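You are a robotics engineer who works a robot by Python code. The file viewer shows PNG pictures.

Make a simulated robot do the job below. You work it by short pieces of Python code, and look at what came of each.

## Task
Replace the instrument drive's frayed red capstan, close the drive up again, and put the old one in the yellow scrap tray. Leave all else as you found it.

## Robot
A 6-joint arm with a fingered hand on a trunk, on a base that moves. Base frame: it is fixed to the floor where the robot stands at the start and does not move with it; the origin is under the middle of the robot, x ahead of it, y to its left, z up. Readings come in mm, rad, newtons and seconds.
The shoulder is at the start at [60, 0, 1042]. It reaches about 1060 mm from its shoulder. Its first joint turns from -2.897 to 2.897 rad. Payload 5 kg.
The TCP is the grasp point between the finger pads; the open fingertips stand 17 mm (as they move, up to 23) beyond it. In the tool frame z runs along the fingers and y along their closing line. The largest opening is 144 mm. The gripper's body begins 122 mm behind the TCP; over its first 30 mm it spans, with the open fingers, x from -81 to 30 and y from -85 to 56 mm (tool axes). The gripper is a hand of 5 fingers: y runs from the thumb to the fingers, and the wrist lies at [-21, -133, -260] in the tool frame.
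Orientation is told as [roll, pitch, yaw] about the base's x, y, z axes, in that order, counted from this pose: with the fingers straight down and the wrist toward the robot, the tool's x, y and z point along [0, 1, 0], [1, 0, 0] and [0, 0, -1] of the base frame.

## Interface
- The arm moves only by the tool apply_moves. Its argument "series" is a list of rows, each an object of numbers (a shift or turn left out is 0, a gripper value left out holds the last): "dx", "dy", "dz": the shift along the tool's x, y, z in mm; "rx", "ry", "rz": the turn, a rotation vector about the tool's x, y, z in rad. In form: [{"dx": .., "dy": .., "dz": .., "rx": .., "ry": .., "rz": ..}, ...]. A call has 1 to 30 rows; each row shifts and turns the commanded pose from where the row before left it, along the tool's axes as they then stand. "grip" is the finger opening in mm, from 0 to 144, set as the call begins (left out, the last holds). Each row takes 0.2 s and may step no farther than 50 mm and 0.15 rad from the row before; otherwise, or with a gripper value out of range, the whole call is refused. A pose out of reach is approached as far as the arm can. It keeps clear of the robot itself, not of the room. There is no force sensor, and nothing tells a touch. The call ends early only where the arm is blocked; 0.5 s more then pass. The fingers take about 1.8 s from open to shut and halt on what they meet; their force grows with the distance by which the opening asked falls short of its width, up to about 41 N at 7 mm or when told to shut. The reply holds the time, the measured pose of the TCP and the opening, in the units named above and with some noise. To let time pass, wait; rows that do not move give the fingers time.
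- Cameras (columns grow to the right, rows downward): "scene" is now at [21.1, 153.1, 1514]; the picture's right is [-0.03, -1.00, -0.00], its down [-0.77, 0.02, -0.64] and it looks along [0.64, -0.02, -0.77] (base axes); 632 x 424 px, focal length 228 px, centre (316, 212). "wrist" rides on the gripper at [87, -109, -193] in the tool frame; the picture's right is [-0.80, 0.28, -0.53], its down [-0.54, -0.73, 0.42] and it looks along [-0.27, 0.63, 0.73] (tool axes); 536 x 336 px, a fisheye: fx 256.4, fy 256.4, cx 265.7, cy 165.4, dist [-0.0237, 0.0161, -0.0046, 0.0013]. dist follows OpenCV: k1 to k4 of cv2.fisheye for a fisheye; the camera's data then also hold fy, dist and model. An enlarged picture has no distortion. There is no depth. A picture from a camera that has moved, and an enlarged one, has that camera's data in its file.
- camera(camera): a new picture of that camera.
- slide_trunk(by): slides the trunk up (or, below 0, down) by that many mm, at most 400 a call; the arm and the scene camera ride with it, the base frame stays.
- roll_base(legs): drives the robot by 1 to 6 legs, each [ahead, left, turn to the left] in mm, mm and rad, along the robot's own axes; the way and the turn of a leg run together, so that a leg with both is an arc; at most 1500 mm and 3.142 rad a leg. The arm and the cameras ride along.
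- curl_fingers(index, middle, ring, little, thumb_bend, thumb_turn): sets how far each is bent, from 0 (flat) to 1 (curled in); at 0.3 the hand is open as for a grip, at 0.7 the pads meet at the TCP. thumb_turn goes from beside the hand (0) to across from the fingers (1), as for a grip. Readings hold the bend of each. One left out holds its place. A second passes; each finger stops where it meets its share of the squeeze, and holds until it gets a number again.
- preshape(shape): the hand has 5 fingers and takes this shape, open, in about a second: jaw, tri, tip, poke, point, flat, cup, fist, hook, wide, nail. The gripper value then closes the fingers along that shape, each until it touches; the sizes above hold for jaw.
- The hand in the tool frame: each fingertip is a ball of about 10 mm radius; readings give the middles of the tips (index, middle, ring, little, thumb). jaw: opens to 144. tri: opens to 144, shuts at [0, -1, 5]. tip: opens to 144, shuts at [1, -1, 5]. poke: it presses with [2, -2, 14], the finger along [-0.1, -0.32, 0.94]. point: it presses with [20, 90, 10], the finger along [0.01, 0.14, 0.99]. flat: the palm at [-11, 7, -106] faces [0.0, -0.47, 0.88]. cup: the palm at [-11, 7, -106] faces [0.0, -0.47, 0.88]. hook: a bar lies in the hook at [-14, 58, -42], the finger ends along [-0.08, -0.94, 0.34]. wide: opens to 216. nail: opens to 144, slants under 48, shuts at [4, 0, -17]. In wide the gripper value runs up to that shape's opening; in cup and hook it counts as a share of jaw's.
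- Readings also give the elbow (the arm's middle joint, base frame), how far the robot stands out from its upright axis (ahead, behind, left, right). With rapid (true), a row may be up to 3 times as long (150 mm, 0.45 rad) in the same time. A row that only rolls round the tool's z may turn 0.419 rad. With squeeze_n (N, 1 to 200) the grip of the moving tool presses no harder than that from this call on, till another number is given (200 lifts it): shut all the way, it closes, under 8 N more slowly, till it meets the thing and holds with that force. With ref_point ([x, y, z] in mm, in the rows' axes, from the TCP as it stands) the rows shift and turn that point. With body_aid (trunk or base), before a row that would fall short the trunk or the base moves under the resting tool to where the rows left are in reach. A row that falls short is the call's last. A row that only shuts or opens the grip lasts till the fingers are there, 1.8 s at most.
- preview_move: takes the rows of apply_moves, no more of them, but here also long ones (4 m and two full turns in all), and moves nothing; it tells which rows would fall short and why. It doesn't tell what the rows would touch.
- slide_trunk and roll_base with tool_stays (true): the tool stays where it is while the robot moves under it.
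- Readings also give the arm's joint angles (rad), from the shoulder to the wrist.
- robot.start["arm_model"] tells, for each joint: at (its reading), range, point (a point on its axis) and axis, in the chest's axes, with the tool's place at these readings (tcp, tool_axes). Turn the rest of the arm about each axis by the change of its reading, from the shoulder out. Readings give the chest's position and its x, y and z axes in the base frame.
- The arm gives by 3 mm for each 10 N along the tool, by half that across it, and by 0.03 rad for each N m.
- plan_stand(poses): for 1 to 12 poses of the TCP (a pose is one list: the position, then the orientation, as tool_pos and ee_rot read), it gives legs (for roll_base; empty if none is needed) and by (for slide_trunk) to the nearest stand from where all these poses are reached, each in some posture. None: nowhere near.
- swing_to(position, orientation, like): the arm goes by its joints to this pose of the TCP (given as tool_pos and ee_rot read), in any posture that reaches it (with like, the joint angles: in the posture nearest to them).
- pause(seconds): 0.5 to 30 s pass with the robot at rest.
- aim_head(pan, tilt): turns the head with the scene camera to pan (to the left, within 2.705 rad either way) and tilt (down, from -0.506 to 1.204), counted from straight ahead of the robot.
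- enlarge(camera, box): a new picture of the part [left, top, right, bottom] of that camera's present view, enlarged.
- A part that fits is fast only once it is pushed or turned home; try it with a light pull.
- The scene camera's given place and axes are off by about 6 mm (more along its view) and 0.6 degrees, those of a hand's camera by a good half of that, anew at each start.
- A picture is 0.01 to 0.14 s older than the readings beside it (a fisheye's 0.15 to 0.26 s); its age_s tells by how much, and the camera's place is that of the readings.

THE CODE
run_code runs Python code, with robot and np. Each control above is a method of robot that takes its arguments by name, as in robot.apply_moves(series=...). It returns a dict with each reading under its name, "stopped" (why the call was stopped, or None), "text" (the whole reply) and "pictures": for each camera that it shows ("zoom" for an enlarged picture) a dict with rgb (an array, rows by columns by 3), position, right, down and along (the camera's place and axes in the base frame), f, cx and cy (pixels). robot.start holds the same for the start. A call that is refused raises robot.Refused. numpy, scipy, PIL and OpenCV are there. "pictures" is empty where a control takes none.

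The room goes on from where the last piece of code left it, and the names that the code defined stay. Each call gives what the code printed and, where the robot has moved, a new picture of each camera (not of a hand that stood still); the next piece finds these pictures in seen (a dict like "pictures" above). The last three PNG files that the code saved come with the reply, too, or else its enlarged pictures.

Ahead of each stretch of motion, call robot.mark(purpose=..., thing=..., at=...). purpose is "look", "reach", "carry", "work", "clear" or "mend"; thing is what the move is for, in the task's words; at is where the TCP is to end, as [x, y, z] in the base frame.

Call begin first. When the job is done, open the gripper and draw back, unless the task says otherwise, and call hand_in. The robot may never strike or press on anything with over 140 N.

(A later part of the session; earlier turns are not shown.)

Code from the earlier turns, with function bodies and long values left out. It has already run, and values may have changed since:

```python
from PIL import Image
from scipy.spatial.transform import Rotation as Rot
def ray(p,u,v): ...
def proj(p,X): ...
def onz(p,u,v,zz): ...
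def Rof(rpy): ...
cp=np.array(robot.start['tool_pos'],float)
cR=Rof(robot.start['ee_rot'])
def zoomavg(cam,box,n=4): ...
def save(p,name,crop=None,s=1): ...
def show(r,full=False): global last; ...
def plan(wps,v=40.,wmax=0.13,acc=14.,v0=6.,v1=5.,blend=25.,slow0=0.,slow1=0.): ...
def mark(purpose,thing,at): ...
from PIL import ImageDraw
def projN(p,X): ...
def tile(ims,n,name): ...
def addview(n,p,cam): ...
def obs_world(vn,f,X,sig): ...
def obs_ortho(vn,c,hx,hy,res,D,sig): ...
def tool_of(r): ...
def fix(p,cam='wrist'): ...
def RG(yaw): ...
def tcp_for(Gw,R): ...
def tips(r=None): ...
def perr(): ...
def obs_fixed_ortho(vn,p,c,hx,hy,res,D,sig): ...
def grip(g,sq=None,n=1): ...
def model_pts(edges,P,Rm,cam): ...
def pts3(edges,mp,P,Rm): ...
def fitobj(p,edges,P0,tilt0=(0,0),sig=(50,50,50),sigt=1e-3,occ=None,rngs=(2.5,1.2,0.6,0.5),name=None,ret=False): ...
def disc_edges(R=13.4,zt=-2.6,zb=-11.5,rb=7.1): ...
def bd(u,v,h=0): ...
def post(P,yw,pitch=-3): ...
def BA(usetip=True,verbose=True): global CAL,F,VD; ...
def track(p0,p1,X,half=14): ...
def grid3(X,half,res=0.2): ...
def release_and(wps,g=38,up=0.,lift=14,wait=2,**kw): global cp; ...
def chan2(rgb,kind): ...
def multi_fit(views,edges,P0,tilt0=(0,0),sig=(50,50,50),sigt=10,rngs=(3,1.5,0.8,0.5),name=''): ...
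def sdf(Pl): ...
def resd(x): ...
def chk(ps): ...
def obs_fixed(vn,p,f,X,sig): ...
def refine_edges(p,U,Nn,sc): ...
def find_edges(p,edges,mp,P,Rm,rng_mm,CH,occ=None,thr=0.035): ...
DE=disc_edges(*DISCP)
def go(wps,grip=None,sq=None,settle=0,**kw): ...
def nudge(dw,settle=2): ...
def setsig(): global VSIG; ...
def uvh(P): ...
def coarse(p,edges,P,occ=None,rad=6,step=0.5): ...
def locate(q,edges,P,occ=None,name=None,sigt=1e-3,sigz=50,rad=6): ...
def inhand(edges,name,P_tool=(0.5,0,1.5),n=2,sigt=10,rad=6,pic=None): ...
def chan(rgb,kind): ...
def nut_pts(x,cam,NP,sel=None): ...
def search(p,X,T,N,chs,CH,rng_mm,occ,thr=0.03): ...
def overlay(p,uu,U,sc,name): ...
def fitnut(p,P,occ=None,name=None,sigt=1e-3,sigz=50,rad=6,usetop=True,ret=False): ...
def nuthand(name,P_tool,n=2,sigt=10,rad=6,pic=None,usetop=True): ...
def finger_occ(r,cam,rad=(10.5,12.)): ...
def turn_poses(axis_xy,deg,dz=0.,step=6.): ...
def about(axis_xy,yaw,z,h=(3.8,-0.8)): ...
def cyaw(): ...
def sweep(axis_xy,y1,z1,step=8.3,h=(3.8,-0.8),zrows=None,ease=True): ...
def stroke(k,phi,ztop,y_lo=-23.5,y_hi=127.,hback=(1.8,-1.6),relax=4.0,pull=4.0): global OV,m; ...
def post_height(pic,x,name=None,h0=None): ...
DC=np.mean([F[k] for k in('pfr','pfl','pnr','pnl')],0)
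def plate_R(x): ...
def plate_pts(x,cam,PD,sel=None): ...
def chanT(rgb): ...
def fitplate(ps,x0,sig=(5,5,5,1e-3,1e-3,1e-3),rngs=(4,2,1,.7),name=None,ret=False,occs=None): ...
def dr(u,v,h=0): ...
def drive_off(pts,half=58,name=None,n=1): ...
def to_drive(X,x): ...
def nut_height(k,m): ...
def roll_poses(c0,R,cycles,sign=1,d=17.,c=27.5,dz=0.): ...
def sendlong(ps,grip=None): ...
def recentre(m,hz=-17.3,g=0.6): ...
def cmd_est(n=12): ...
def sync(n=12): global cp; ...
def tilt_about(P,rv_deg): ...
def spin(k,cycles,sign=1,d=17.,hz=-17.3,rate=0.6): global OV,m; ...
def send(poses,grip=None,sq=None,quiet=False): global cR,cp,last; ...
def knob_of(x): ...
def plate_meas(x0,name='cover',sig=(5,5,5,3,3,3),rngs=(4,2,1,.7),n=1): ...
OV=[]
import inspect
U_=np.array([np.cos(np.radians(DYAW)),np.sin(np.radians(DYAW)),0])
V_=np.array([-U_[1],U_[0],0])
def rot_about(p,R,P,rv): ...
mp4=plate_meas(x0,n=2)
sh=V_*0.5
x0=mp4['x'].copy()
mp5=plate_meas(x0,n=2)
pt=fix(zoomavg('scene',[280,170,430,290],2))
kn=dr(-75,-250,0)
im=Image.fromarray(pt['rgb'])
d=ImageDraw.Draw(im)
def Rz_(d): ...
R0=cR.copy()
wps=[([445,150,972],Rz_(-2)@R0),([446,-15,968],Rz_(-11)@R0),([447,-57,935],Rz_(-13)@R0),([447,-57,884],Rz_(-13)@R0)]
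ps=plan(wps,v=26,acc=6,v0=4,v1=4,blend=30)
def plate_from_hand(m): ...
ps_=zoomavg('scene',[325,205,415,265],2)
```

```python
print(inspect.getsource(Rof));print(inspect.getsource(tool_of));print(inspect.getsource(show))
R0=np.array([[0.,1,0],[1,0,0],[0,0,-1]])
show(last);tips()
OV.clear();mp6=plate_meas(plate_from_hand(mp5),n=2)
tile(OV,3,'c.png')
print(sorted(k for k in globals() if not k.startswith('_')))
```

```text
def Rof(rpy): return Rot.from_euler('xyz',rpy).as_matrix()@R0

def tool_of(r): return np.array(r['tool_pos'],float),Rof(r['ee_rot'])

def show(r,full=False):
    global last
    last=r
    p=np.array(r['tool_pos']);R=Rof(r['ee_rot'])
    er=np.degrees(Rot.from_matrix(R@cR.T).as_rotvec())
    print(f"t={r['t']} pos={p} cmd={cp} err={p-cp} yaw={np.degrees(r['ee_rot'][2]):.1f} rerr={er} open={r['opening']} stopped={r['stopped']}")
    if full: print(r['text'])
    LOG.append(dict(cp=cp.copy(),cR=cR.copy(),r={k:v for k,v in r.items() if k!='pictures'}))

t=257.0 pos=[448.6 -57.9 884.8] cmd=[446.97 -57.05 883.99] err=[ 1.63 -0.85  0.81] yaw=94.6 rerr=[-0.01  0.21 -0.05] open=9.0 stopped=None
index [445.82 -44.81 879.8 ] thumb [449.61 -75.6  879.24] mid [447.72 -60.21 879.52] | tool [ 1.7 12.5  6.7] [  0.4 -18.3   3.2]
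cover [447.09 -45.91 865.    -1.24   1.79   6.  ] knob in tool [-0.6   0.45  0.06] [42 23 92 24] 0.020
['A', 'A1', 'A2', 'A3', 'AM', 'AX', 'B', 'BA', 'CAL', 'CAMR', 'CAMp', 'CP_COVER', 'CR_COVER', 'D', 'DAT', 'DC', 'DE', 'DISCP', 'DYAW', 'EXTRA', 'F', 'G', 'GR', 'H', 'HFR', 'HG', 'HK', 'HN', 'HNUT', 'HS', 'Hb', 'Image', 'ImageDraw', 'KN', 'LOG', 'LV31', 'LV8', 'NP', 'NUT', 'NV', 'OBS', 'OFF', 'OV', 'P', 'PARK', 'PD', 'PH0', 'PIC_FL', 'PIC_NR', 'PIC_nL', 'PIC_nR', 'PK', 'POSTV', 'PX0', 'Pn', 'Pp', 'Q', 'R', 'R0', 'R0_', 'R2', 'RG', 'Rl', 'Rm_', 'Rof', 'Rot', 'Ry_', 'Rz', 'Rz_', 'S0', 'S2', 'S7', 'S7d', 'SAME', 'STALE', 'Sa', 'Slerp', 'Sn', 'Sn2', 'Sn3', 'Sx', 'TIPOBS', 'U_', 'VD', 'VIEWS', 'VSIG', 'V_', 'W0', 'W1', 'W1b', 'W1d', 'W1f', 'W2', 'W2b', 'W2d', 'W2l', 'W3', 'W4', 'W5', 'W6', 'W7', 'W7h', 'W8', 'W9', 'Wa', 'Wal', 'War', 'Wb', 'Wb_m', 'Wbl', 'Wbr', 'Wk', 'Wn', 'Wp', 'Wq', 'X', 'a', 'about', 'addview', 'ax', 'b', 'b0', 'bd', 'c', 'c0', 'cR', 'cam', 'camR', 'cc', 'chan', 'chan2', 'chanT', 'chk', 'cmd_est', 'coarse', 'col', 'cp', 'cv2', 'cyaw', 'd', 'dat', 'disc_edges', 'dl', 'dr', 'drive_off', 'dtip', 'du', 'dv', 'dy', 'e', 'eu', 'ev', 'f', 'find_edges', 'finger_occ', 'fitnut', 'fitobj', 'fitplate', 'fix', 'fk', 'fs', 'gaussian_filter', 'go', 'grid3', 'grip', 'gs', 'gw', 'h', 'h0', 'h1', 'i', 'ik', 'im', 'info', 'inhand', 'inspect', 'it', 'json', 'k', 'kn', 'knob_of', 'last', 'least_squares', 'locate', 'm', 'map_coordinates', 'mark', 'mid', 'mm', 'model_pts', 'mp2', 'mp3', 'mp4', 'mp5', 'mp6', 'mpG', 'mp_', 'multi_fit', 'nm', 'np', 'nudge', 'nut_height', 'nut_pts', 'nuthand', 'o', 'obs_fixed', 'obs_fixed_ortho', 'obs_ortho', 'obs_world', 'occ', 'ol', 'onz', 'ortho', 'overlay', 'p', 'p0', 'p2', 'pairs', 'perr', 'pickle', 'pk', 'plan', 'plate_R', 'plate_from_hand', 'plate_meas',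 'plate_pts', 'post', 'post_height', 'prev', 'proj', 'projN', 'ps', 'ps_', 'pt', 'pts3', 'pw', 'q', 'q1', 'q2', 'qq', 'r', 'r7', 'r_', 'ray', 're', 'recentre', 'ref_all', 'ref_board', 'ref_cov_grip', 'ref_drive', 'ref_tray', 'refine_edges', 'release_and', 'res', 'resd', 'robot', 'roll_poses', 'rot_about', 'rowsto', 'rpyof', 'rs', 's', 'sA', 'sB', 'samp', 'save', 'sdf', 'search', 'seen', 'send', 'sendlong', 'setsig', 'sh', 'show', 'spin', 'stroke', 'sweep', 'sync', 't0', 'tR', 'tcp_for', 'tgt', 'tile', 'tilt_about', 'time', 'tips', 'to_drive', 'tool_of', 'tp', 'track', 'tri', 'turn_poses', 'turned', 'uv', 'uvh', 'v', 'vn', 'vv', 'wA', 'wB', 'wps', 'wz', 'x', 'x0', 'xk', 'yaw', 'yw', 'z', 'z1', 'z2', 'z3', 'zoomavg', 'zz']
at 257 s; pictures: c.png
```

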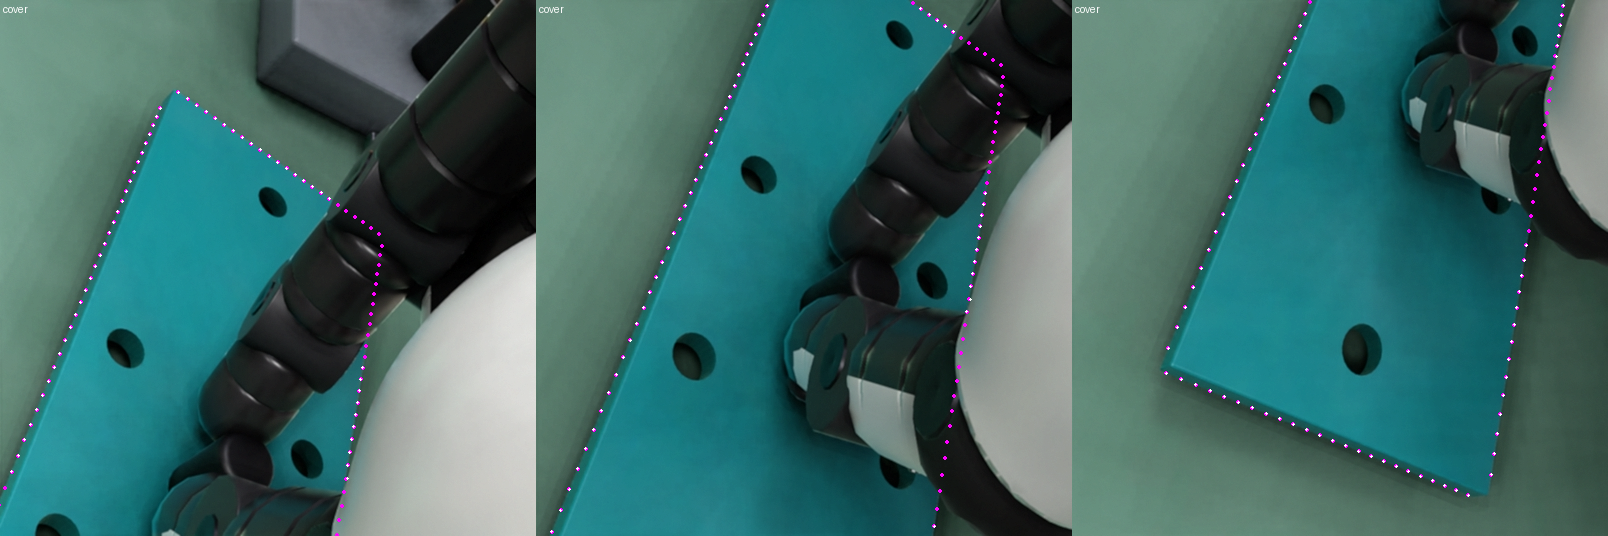

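```python
send([(cp+[0,0,-z],cR) for z in (2,4,6,7.5,8.5,8.5,8.5)]);tips()
x0=mp6['x'].copy();x0[2]-=8;x0[3:5]=0
OV.clear();mp7=plate_meas(x0,n=2)
ps_=zoomavg('scene',[325,205,415,265],2)
save(ps_,'b.png');tile(OV,3,'c.png')
```

```text
t=258.5 pos=[447.  -58.4 876.5] cmd=[446.97 -57.04 875.52] err=[ 0.03 -1.36  0.98] yaw=94.6 rerr=[-0.    0.1  -0.07] open=9.0 stopped=None
index [444.24 -45.31 871.49] thumb [448.02 -76.1  870.94] mid [446.13 -60.71 871.21] | tool [ 1.7 12.5  6.7] [  0.4 -18.3   3.2]
cover [447.12 -47.18 857.95   0.01  -0.28   5.37] knob in tool [-1.29 -0.68 -1.16] [40 22 93 24] 0.019
at 259 s; pictures: scene, wrist, b.png, c.png
```

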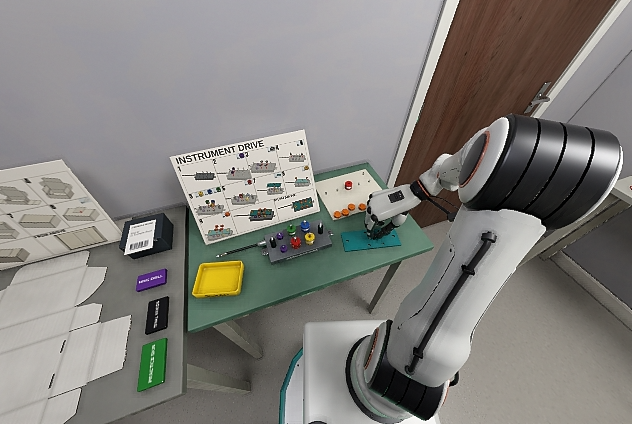

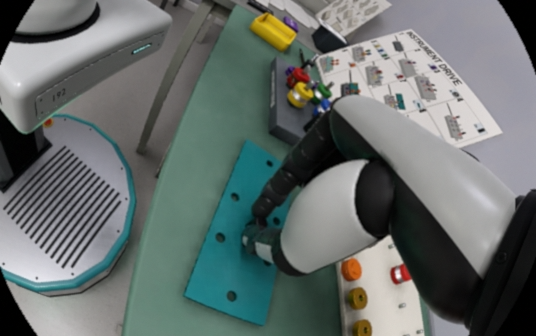

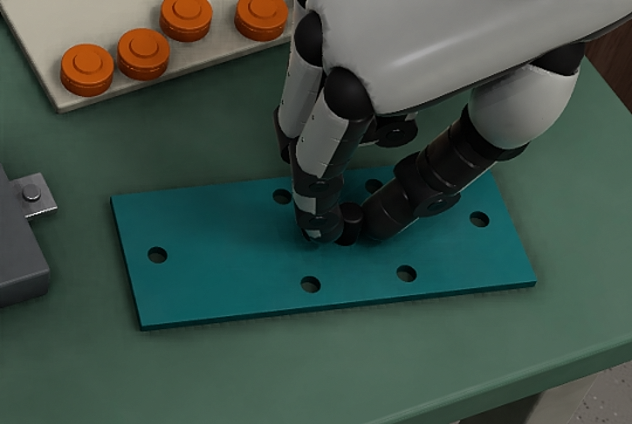

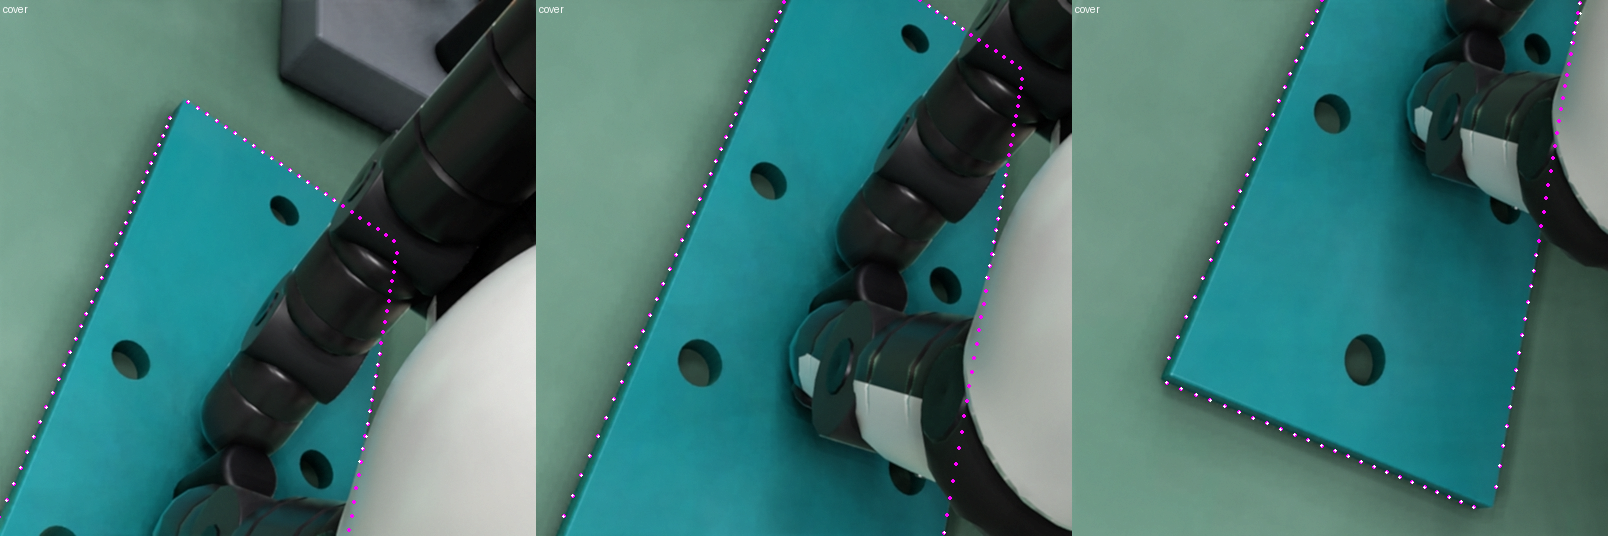

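```python
PARKCOV=dict(cp=cp.copy(),cR=cR.copy(),x=mp7['x'].copy())
ref_open=zoomavg('scene',[256,208,346,268],6)
ref_open2=zoomavg('scene',[274,220,322,252],6)
save(ref_open2,'a.png',s=2)
pc=zoomavg('scene',[330,173,366,197],6);save(pc,'b.png',s=1.5)
pt=zoomavg('scene',[180,250,258,302],4);save(pt,'c.png',s=1.5)
print(DE)
```

```text
[('all', np.float64(6.983156785888997), 0, 'lum'), ('far', np.float64(13.938320757223602), np.float64(-1.9507191630440577), 'orange'), ('near', np.float64(13.938320757223602), np.float64(-12.950022623157802), 'orange'), ('side', np.float64(13.938320757223602), (np.float64(-2.9507191630440577), np.float64(-11.950022623157802)), 'orange')]
at 259 s; pictures: a.png, b.png, c.png
```

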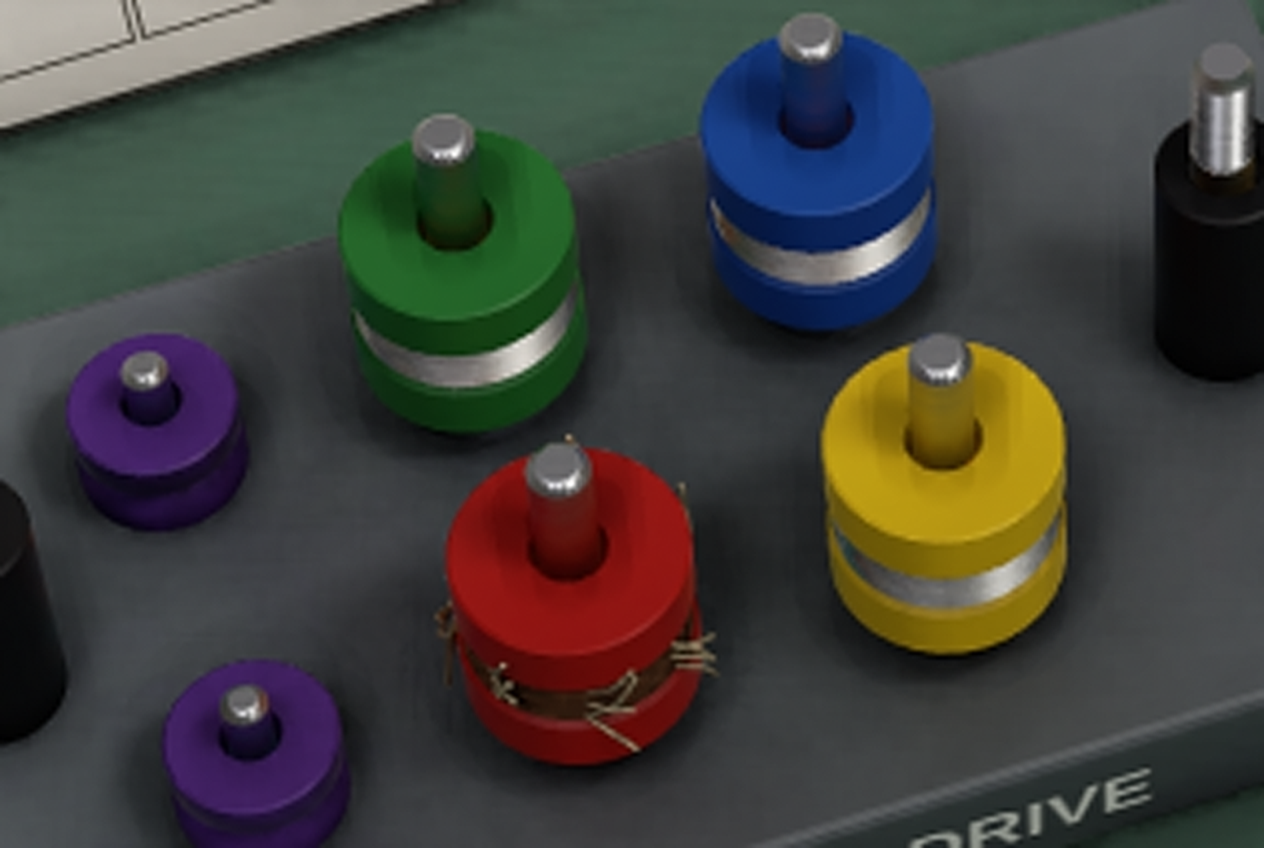

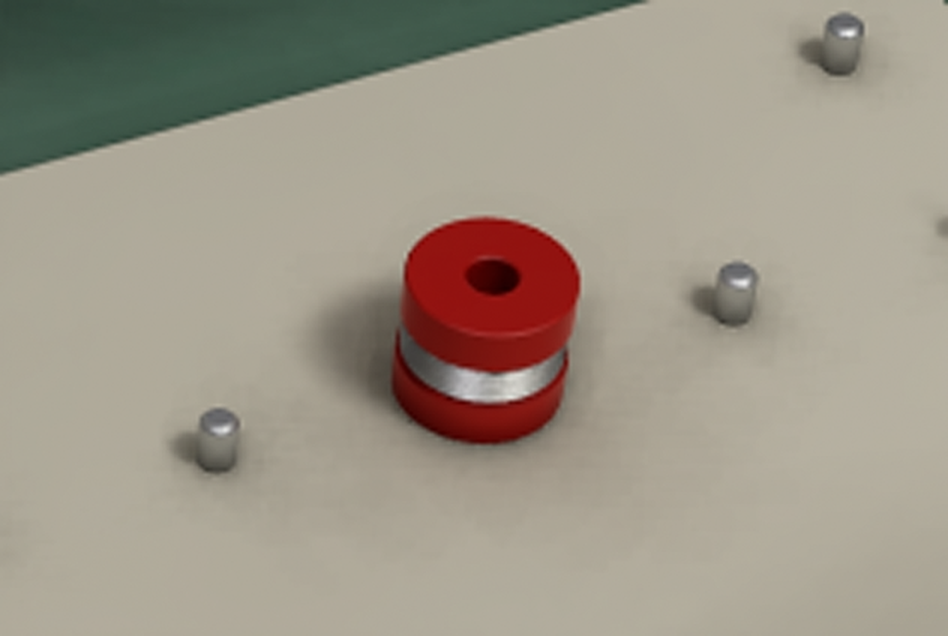

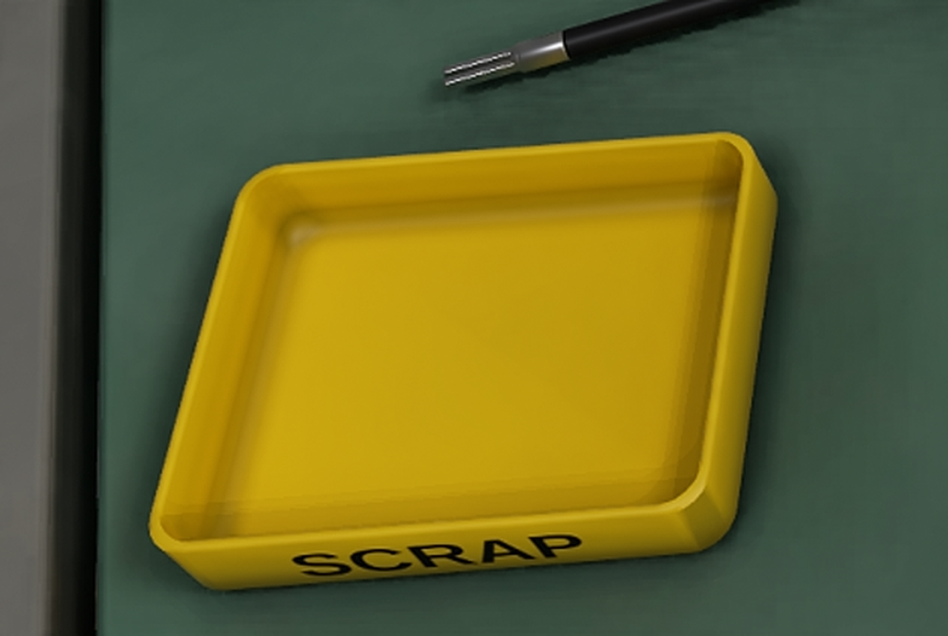

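```python
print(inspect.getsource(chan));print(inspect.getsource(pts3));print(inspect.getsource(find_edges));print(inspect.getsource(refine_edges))
S=fix(ref_open2,'scene');
def zat(p,uv,xy):
    d=ray(p,uv) if False else None
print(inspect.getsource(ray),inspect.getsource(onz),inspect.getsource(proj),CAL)
im=Image.fromarray(ref_open2['rgb']).resize((1264,848),Image.BICUBIC);d=ImageDraw.Draw(im)
def circ(d,p,c,r,k=2,col=(0,255,255),n=60):
    a=np.linspace(0,2*np.pi,n,endpoint=False);X=np.array(c)+np.stack([r*np.cos(a),r*np.sin(a),0*a],1)
    for q in projN(p,X)*k: d.ellipse([q[0]-1,q[1]-1,q[0]+1,q[1]+1],fill=col)
for k_ in ('NL','NR','FL','FR'):
    c=np.array(F[k_],float)
    circ(d,S,[c[0],c[1],904],15);circ(d,S,[c[0],c[1],925],4,n=20);circ(d,S,[c[0],c[1],878],15,col=(255,255,255))
im.save('a.png')
```

```text
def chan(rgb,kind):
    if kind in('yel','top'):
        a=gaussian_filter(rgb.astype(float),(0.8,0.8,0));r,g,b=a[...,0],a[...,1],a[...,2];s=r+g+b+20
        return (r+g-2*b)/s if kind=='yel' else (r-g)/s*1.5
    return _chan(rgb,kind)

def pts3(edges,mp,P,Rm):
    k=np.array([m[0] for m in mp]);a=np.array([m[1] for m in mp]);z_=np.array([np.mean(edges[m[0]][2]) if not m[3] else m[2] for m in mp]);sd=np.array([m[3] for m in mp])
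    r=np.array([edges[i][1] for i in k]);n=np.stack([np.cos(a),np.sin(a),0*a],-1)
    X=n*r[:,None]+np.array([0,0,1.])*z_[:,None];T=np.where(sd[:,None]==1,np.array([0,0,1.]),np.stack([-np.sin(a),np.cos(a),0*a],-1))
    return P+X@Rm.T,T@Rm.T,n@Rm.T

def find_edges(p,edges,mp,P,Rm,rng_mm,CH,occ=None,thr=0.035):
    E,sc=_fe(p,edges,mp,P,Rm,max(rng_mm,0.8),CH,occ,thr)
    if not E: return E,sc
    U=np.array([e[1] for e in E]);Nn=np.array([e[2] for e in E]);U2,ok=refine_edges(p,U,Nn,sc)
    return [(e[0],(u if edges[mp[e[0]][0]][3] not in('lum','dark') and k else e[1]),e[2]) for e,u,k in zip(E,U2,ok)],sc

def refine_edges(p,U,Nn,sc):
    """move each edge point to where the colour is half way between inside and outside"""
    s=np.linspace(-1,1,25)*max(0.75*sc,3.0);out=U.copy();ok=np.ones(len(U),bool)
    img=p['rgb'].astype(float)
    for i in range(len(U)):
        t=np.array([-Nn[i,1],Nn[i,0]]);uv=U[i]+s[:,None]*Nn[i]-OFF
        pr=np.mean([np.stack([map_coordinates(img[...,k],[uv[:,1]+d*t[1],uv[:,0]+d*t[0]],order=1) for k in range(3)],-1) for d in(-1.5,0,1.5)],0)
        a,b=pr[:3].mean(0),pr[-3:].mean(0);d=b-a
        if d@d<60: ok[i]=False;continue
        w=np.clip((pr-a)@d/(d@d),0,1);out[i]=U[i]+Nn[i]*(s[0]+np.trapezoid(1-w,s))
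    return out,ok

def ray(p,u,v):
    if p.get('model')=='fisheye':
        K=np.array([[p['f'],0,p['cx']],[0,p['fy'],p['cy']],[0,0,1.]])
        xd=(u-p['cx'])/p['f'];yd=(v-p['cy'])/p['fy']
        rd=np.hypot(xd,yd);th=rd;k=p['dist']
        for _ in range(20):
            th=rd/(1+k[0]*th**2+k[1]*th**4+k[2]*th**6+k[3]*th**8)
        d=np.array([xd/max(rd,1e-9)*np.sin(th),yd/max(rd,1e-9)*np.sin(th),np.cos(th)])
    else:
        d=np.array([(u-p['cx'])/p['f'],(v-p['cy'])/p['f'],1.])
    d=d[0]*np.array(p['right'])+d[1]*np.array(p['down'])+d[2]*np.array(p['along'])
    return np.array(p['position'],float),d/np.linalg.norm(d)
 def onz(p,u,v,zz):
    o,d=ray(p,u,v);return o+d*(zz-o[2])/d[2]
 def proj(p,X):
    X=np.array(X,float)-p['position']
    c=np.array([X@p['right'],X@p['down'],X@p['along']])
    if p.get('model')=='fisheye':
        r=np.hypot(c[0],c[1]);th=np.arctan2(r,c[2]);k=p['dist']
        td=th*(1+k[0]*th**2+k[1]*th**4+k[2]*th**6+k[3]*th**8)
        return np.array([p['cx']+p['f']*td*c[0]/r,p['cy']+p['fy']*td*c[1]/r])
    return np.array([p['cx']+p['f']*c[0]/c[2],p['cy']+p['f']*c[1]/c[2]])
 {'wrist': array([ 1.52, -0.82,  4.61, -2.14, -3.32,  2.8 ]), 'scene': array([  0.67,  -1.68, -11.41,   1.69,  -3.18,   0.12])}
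at 259 s; pictures: a.png
```

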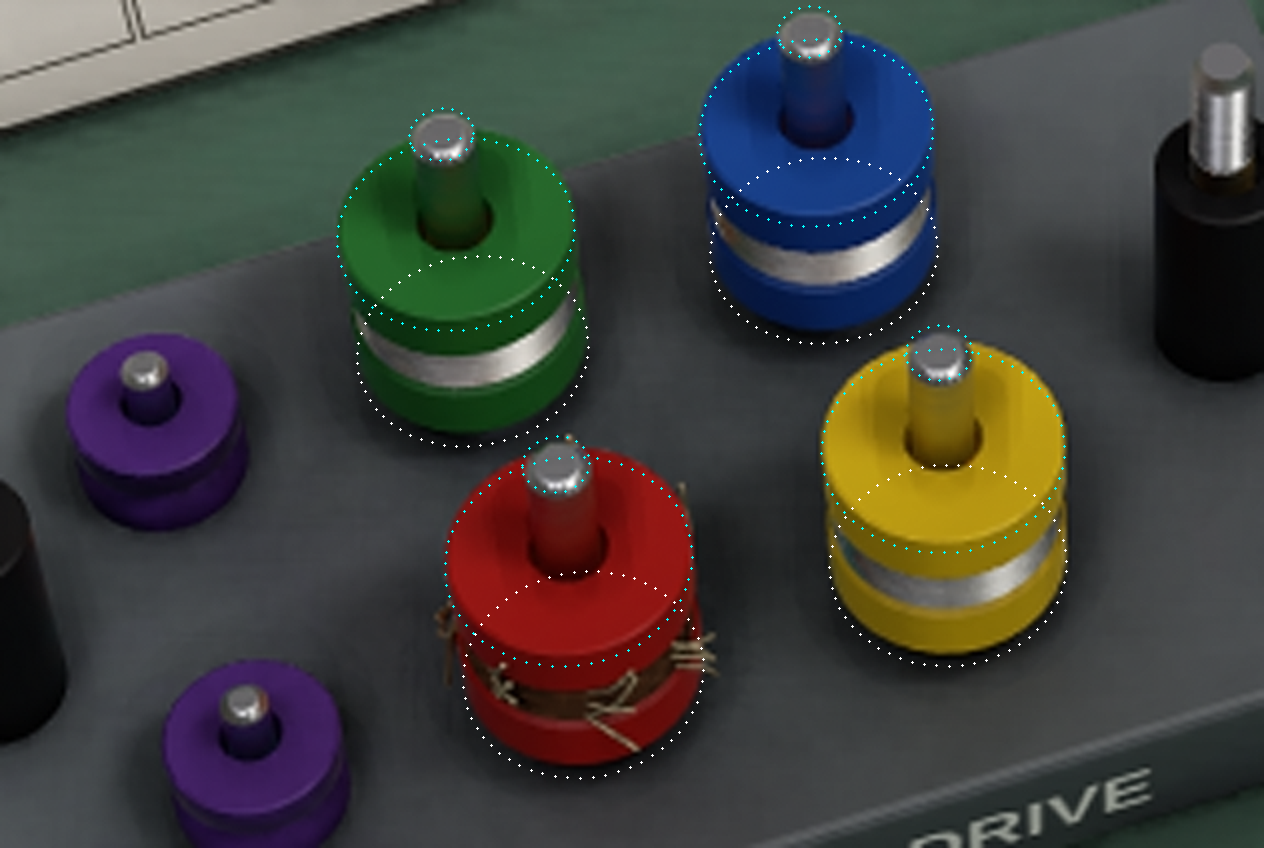

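```python
CE=[('far',15.,-0.5,'red'),('near',15.,-24.5,'red'),('side',15.,(-1.5,-7),'red'),('side',15.,(-18,-23.5),'red')]
OV.clear()
xo,info=fitobj(S,CE,[F['NL'][0],F['NL'][1],905],sig=(50,50,.3),name='old');print(xo,info)
xo2,info=fitobj(S,CE,[F['NL'][0],F['NL'][1],905],sig=(.05,.05,50));print(xo2,info)
Sc=fix(pc,'scene');xn,info=fitobj(Sc,CE,[700,0.1,884.2],sig=(50,50,.3),name='new');print(xn,info)
for nm,uv in dict(pN=(250,737),pF=(152,403)).items():
    for zz in (886,890,894): 
        P=onz(S,uv[0]/2,uv[1]/2,zz);print(nm,zz,P,(P-DC)@U_,(P-DC)@V_)
tile(OV,2,'a.png')
St=fix(pt,'scene')
for uv in [(255,163),(752,128),(705,508),(143,552)]: print([onz(St,uv[0]/1.5,uv[1]/1.5,z) for z in (875,880,885)])
for uv in [(775,210),(732,548),(200,592)]: print(onz(St,uv[0]/1.5,uv[1]/1.5,853))
```

```text
[414.85 207.74 905.32   0.     0.  ] {'n': 107, 'med': np.float64(0.10250857225996311)}
[414.51 207.75 905.93  -0.     0.  ] {'n': 107, 'med': np.float64(0.11419292965253491)}
[699.12   0.1  884.55  -0.    -0.  ] {'n': 109, 'med': np.float64(0.1631886750858683)}
pN 886 [401.8  247.83 886.  ] -25.832001884546028 54.07421094056269
pN 890 [399.38 247.23 890.  ] -28.31920157413838 54.239671357868616
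pN 894 [396.96 246.64 894.  ] -30.80640126373068 54.405131775174524
pF 886 [451.48 263.4  886.  ] 26.235342147452172 53.84511081076767
pF 890 [448.75 262.7  890.  ] 23.421616834602712 54.012007964747205
pF 894 [446.02 262.01 894.  ] 20.60789152175322 54.17890511872682
[array([360.98, 504.23, 875.  ]), array([358.32, 501.52, 880.  ]), array([355.66, 498.81, 885.  ])]
[array([367.05, 377.99, 875.  ]), array([364.34, 376.25, 880.  ]), array([361.63, 374.51, 885.  ])]
[array([267.25, 371.27, 875.  ]), array([265.31, 369.59, 880.  ]), array([263.37, 367.9 , 885.  ])]
[array([260.81, 501.03, 875.  ]), array([258.93, 498.34, 880.  ]), array([257.04, 495.66, 885.  ])]
[354.75 375.3  853.  ]
[265.73 370.28 853.  ]
[259.02 496.07 853.  ]
at 259 s; pictures: a.png
```

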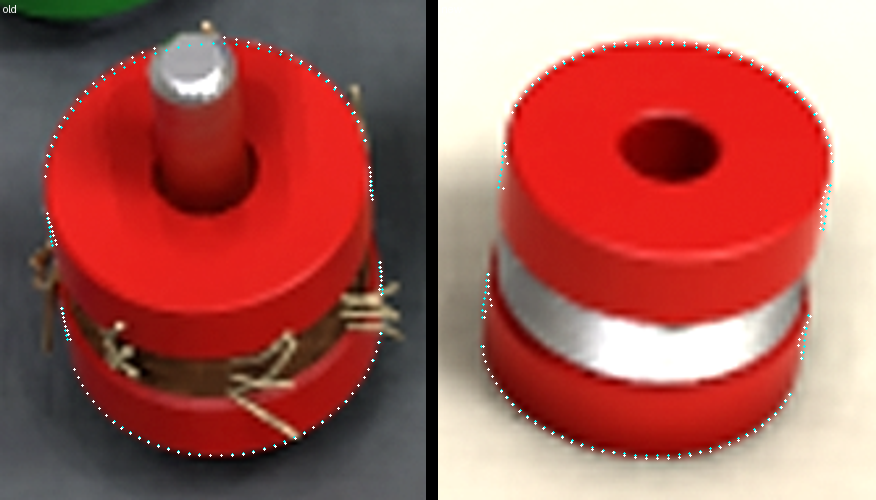

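```python
CAPT=np.array([414.5,207.85,905.8]);YC=57
HC=np.array([0.5,-0.3,0.3])
G_=CAPT-RG(YC)@HC
mark('clear','cover',cp+[0,0,30])
c0=cp.copy()
pre=[(c0+[0,0,1.2],cR),(c0+[0,0,2.5],cR)]
cp=c0+[0,0,2.5]
ps=plan([(c0+[0,0,40],cR),([435,20,965],RG(85)),([G_[0],G_[1],965],RG(YC)),(G_,RG(YC))],v=40,v0=6,slow0=6,v1=4,slow1=8,blend=22);cp=c0
chk(pre+ps)
send(pre+ps[:4],grip=44,quiet=True)
mark('reach','frayed red capstan',G_)
send(ps[4:]+[ps[-1]]*2);tips()
OV.clear();mo=inhand(CE,'old',HC,sigt=1e-3)
ps_=zoomavg('scene',[268,212,328,252],2)
save(ps_,'b.png');save(mo['pic'],'a.png');tile(OV,1,'c.png')
```

```text
rows 17 q4max 2.49 q6min 0.63 maxstep [0.14 0.11 0.   0.08 0.1  0.18 0.25] end [-0.24 -0.21  0.    2.49  0.85  0.63 -1.72]
t=262.9 pos=[416.4 207.9 906.4] cmd=[415.08 207.81 906.14] err=[1.32 0.09 0.26] yaw=57.1 rerr=[-0.03  0.03  0.06] open=42.5 stopped=None
index [433.85 234.84 901.56] thumb [398.62 180.27 900.88] mid [416.23 207.55 901.22] | tool [ 0.  31.8  6.5] [ -0.1 -33.1   3.8]
old world [413.36 209.04 907.54  -0.    -0.  ] tool [ 3.17 -0.63 -1.17] n 96 med 0.094
at 263 s; pictures: scene, wrist, b.png, a.png, c.png
```

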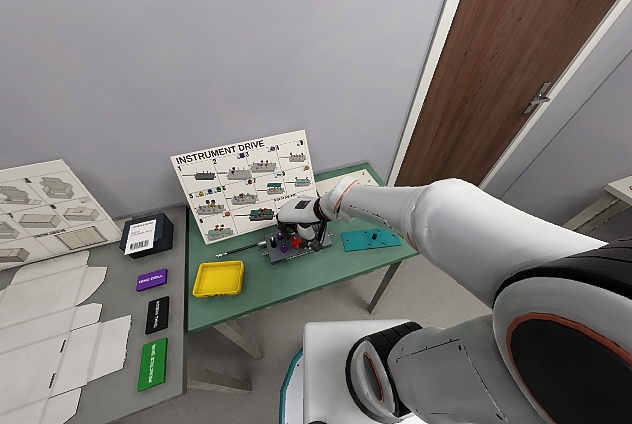

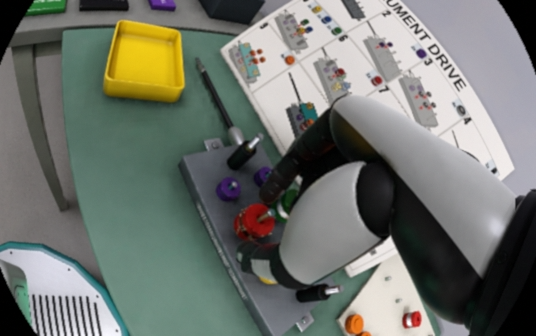

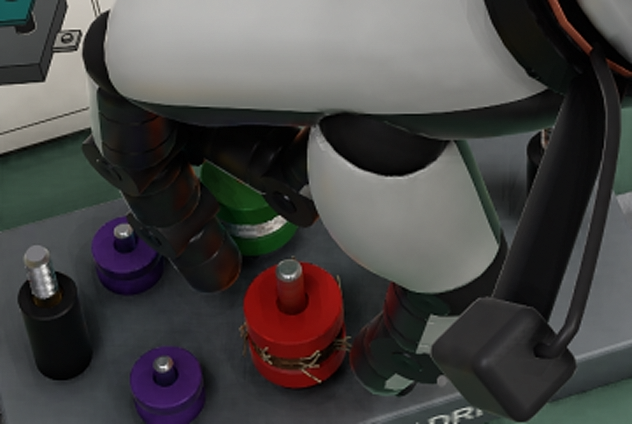

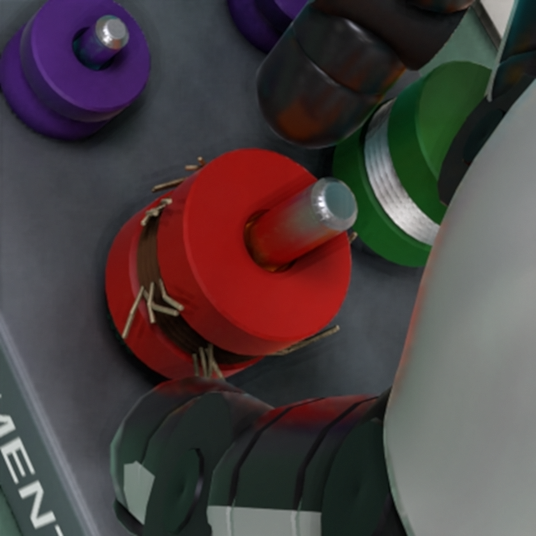

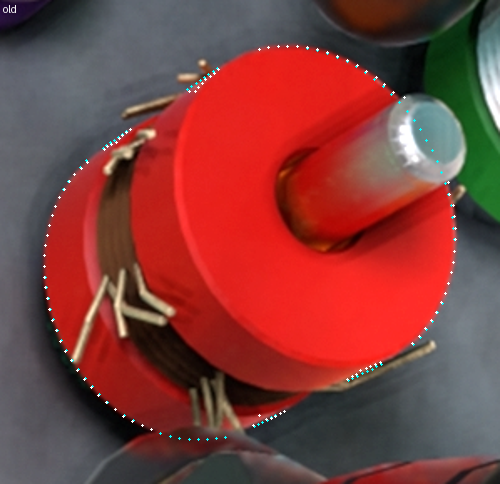

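```python
def cap_edges(R=15.13,H=25.): return [('far',R,-0.5,'red'),('near',R,-H+0.5,'red'),('side',R,(-1.5,-7),'red'),('side',R,(-18,-H+1.5),'red')]
CE=cap_edges()
mo=inhand(CE,'old',mo['h'],sigt=1e-3,pic=mo['pic'])
d_=mo['h']-HC;print(d_)
tgt=cp+cR@np.array([0.75*d_[0],0,0])
send([(tgt,cR)]*2,quiet=True)
send([(tgt,cR)]*1,grip=0,sq=18);tips()
OV.clear();mo2=inhand(CE,'old',HC,sigt=1e-3)
ps_=zoomavg('scene',[268,212,328,252],2)
save(ps_,'b.png');save(mo2['pic'],'a.png');tile(OV,1,'c.png')
```

```text
old world [414.24 209.39 906.24  -0.    -0.  ] tool [2.62 0.06 0.17] n 96 med 0.101
[ 2.12  0.36 -0.13]
t=264.7 pos=[414.5 208.3 905.6] cmd=[413.74 208.68 906.14] err=[ 0.76 -0.38 -0.54] yaw=57.1 rerr=[-0.09 -0.07  0.05] open=27.2 stopped=None
index [425.75 226.38 902.5 ] thumb [402.15 189.77 900.64] mid [413.95 208.07 901.57] | tool [ 0.4 21.1  4.2] [  0.3 -22.5   3.8]
old world [413.04 208.3  905.11  -0.    -0.  ] tool [ 1.22 -0.82  0.45] n 66 med 0.062
at 265 s; pictures: scene, wrist, b.png, a.png, c.png
```

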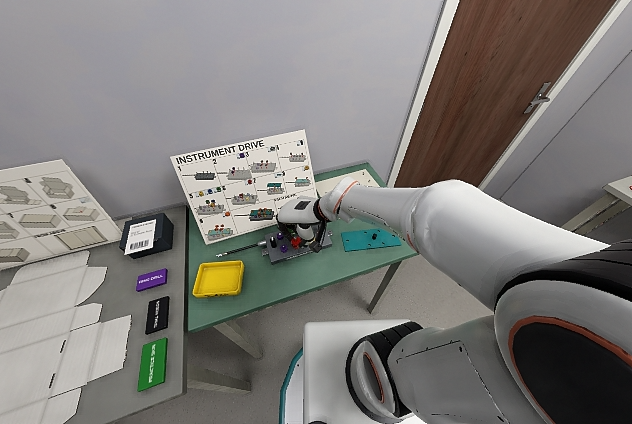

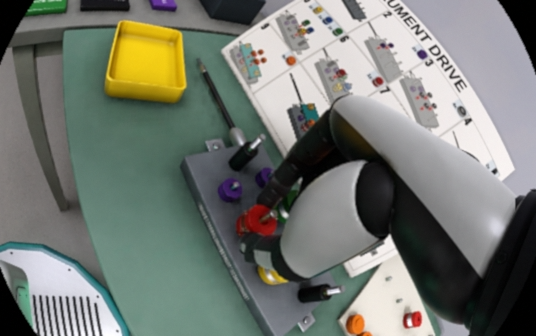

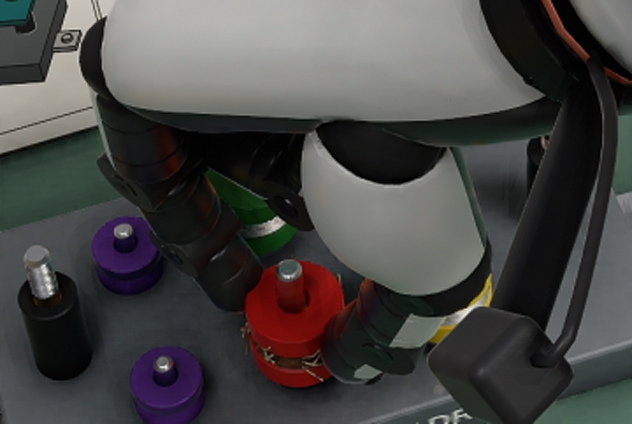

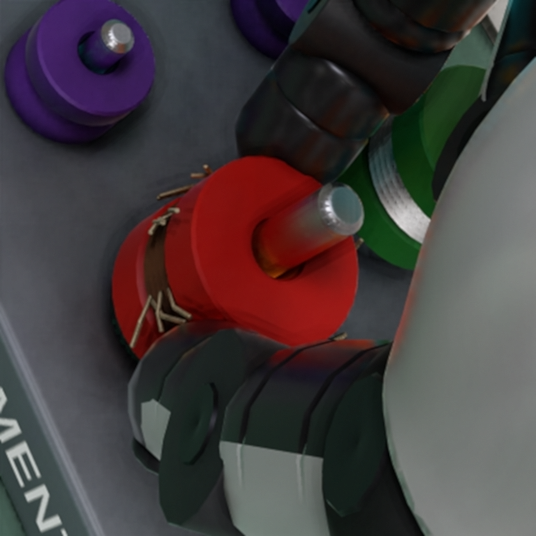

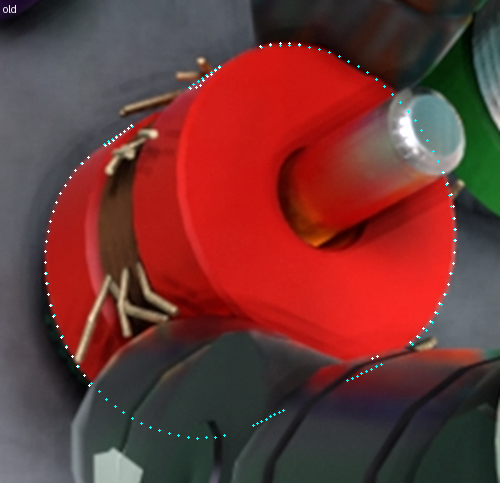

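```python
CP_CAP=cp.copy();CR_CAP=cR.copy();H_CAP0=mo2['h'].copy()
mark('work','frayed red capstan',cp+[0,0,55])
send([(cp+[0,0,z],cR) for z in (1.5,3.5,6,9,12,15,15,15)]);tips()
OV.clear();mo3=inhand(CE,'old',mo2['h'],sigt=5)
ps_=zoomavg('scene',[268,212,328,252],2)
save(ps_,'b.png');save(mo3['pic'],'a.png');tile(OV,1,'c.png')
```

```text
t=266.5 pos=[414.3 208.2 921.1] cmd=[413.74 208.69 921.16] err=[ 0.56 -0.49 -0.06] yaw=57.0 rerr=[ 0.02 -0.   -0.06] open=26.0 stopped=None
index [426.02 226.58 917.95] thumb [403.22 189.88 916.66] mid [414.62 208.23 917.31] | tool [ 0.2 21.6  4.3] [ -0.7 -21.6   3.3]
old world [414.22 207.3  923.08  -0.86   0.15] tool [-0.42 -0.69 -2.02] n 73 med 0.053
at 267 s; pictures: scene, wrist, b.png, a.png, c.png
```

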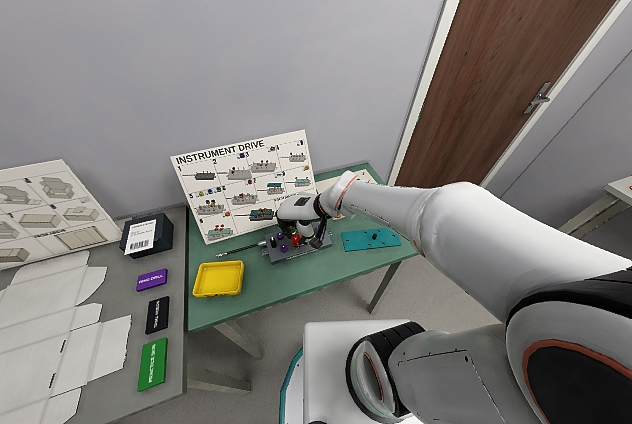

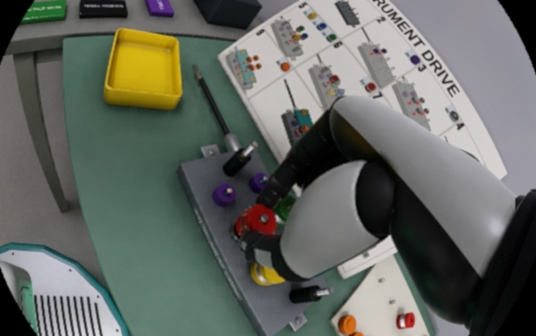

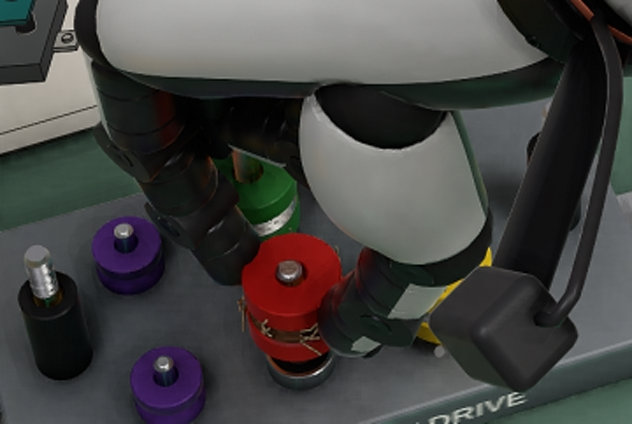

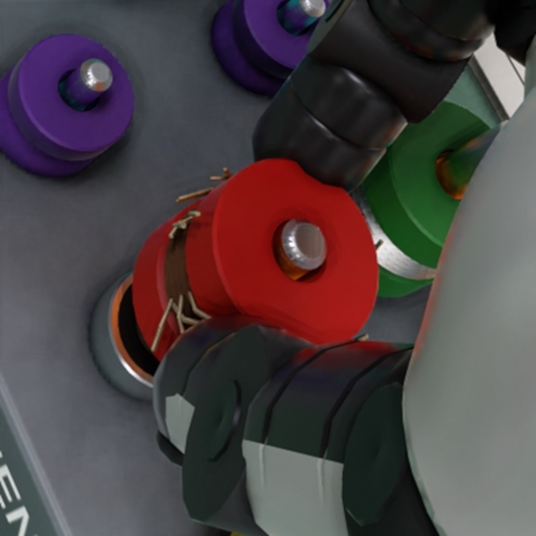

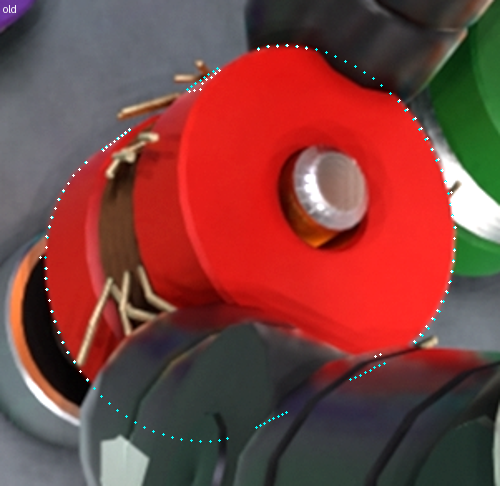

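```python
TR=np.array([312,440,882.])
c0=cp.copy()
ps=plan([(c0+[0,0,48],cR),([365,340,966],RG(74)),([TR[0],TR[1],945],RG(88)),(TR,RG(88))],v=36,v0=5,slow0=30,v1=5,slow1=4,acc=10,blend=14);chk(ps)
mark('carry','frayed red capstan',TR)
send(ps+[ps[-1]]*2,grip=0,sq=11);tips()
OV.clear();mo4=inhand(CE,'old',mo3['h'],sigt=8)
ps_=zoomavg('scene',[180,240,270,300],2)
save(ps_,'b.png');save(mo4['pic'],'a.png');tile(OV,1,'c.png')
```

```text
rows 19 q4max 2.48 q6min 0.57 maxstep [0.09 0.06 0.   0.04 0.1  0.05 0.09] end [-0.83  0.1   0.    2.24  0.95  0.57 -1.77]
t=271.0 pos=[311.5 439.4 880.5] cmd=[312.02 440.05 882.03] err=[-0.52 -0.65 -1.53] yaw=87.9 rerr=[-0.16 -0.07 -0.05] open=25.6 stopped=None
index [311.37 460.84 876.56] thumb [310.1  416.97 875.27] mid [310.74 438.91 875.92] | tool [ 0.9 21.2  5. ] [  0.6 -22.7   4.1]
old world [311.   440.22 882.82  -2.51   0.98] tool [ 0.53  0.92 -2.28] n 68 med 0.114
at 271 s; pictures: scene, wrist, b.png, a.png, c.png
```

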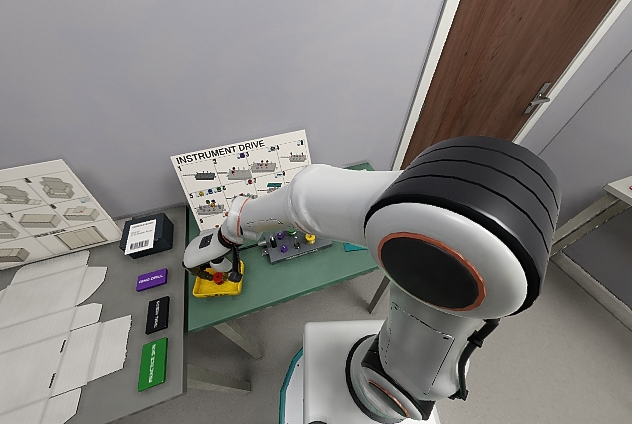

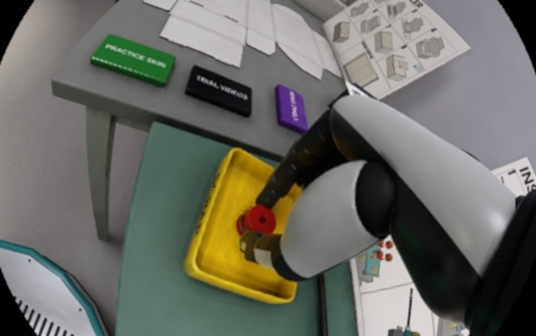

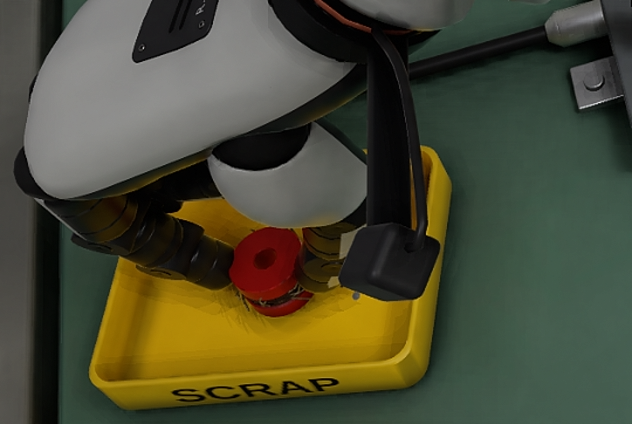

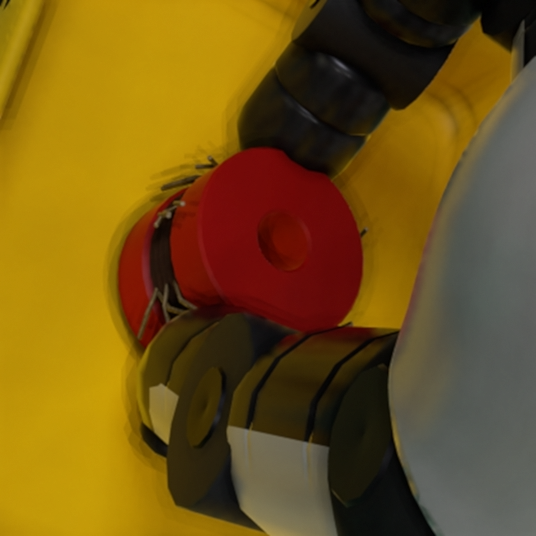

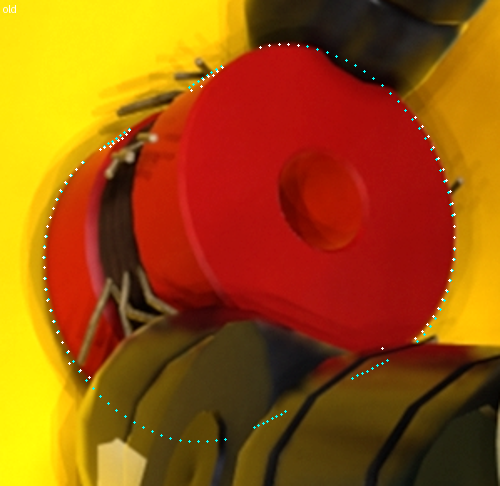

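```python
send([(cp+[0,0,-1.5],cR),(cp+[0,0,-2.8],cR),(cp+[0,0,-2.8],cR)],quiet=True)
NEWC=np.array([699.4,0.1,884.4]);G_=NEWC-RG(YC)@HC
mark('clear','frayed red capstan',cp+[0,0,40])
c0=cp.copy()
pre=[(c0,cR),(c0+[0,0,1],cR)]
cp=c0+[0,0,1]
ps=plan([(c0+[0,0,62],cR),([405,285,968],RG(76)),([520,75,968],RG(64)),([G_[0],G_[1],945],RG(YC)),(G_,RG(YC))],v=46,v0=6,slow0=8,v1=4,slow1=8,blend=30);cp=c0
chk(pre+ps)
send(pre+ps[:4],grip=44,quiet=True)
mark('reach','new red capstan',G_)
send(ps[4:]+[ps[-1]]*2);tips()
OV.clear();mn=inhand(CE,'new',HC,sigt=1e-3)
ps_=zoomavg('scene',[318,165,378,205],2)
save(ps_,'b.png');save(mn['pic'],'a.png');tile(OV,1,'c.png')
```

```text
rows 24 q4max 2.26 q6min 0.56 maxstep [0.12 0.11 0.   0.14 0.09 0.06 0.09] end [ 0.23  0.57  0.    1.55  0.55  1.1  -2.01]
t=278.3 pos=[700.7   1.  885.2] cmd=[700.     0.06 884.68] err=[0.7  0.94 0.52] yaw=57.1 rerr=[-0.17  0.12  0.11] open=44.8 stopped=None
index [718.45  28.28 880.89] thumb [683.03 -27.07 879.57] mid [700.74   0.61 880.23] | tool [-0.1 32.3  5.9] [ -0.4 -33.4   4. ]
new world [700.52   0.72 885.26  -0.    -0.  ] tool [-0.01 -0.33 -0.08] n 92 med 0.085
at 278 s; pictures: scene, wrist, b.png, a.png, c.png
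```

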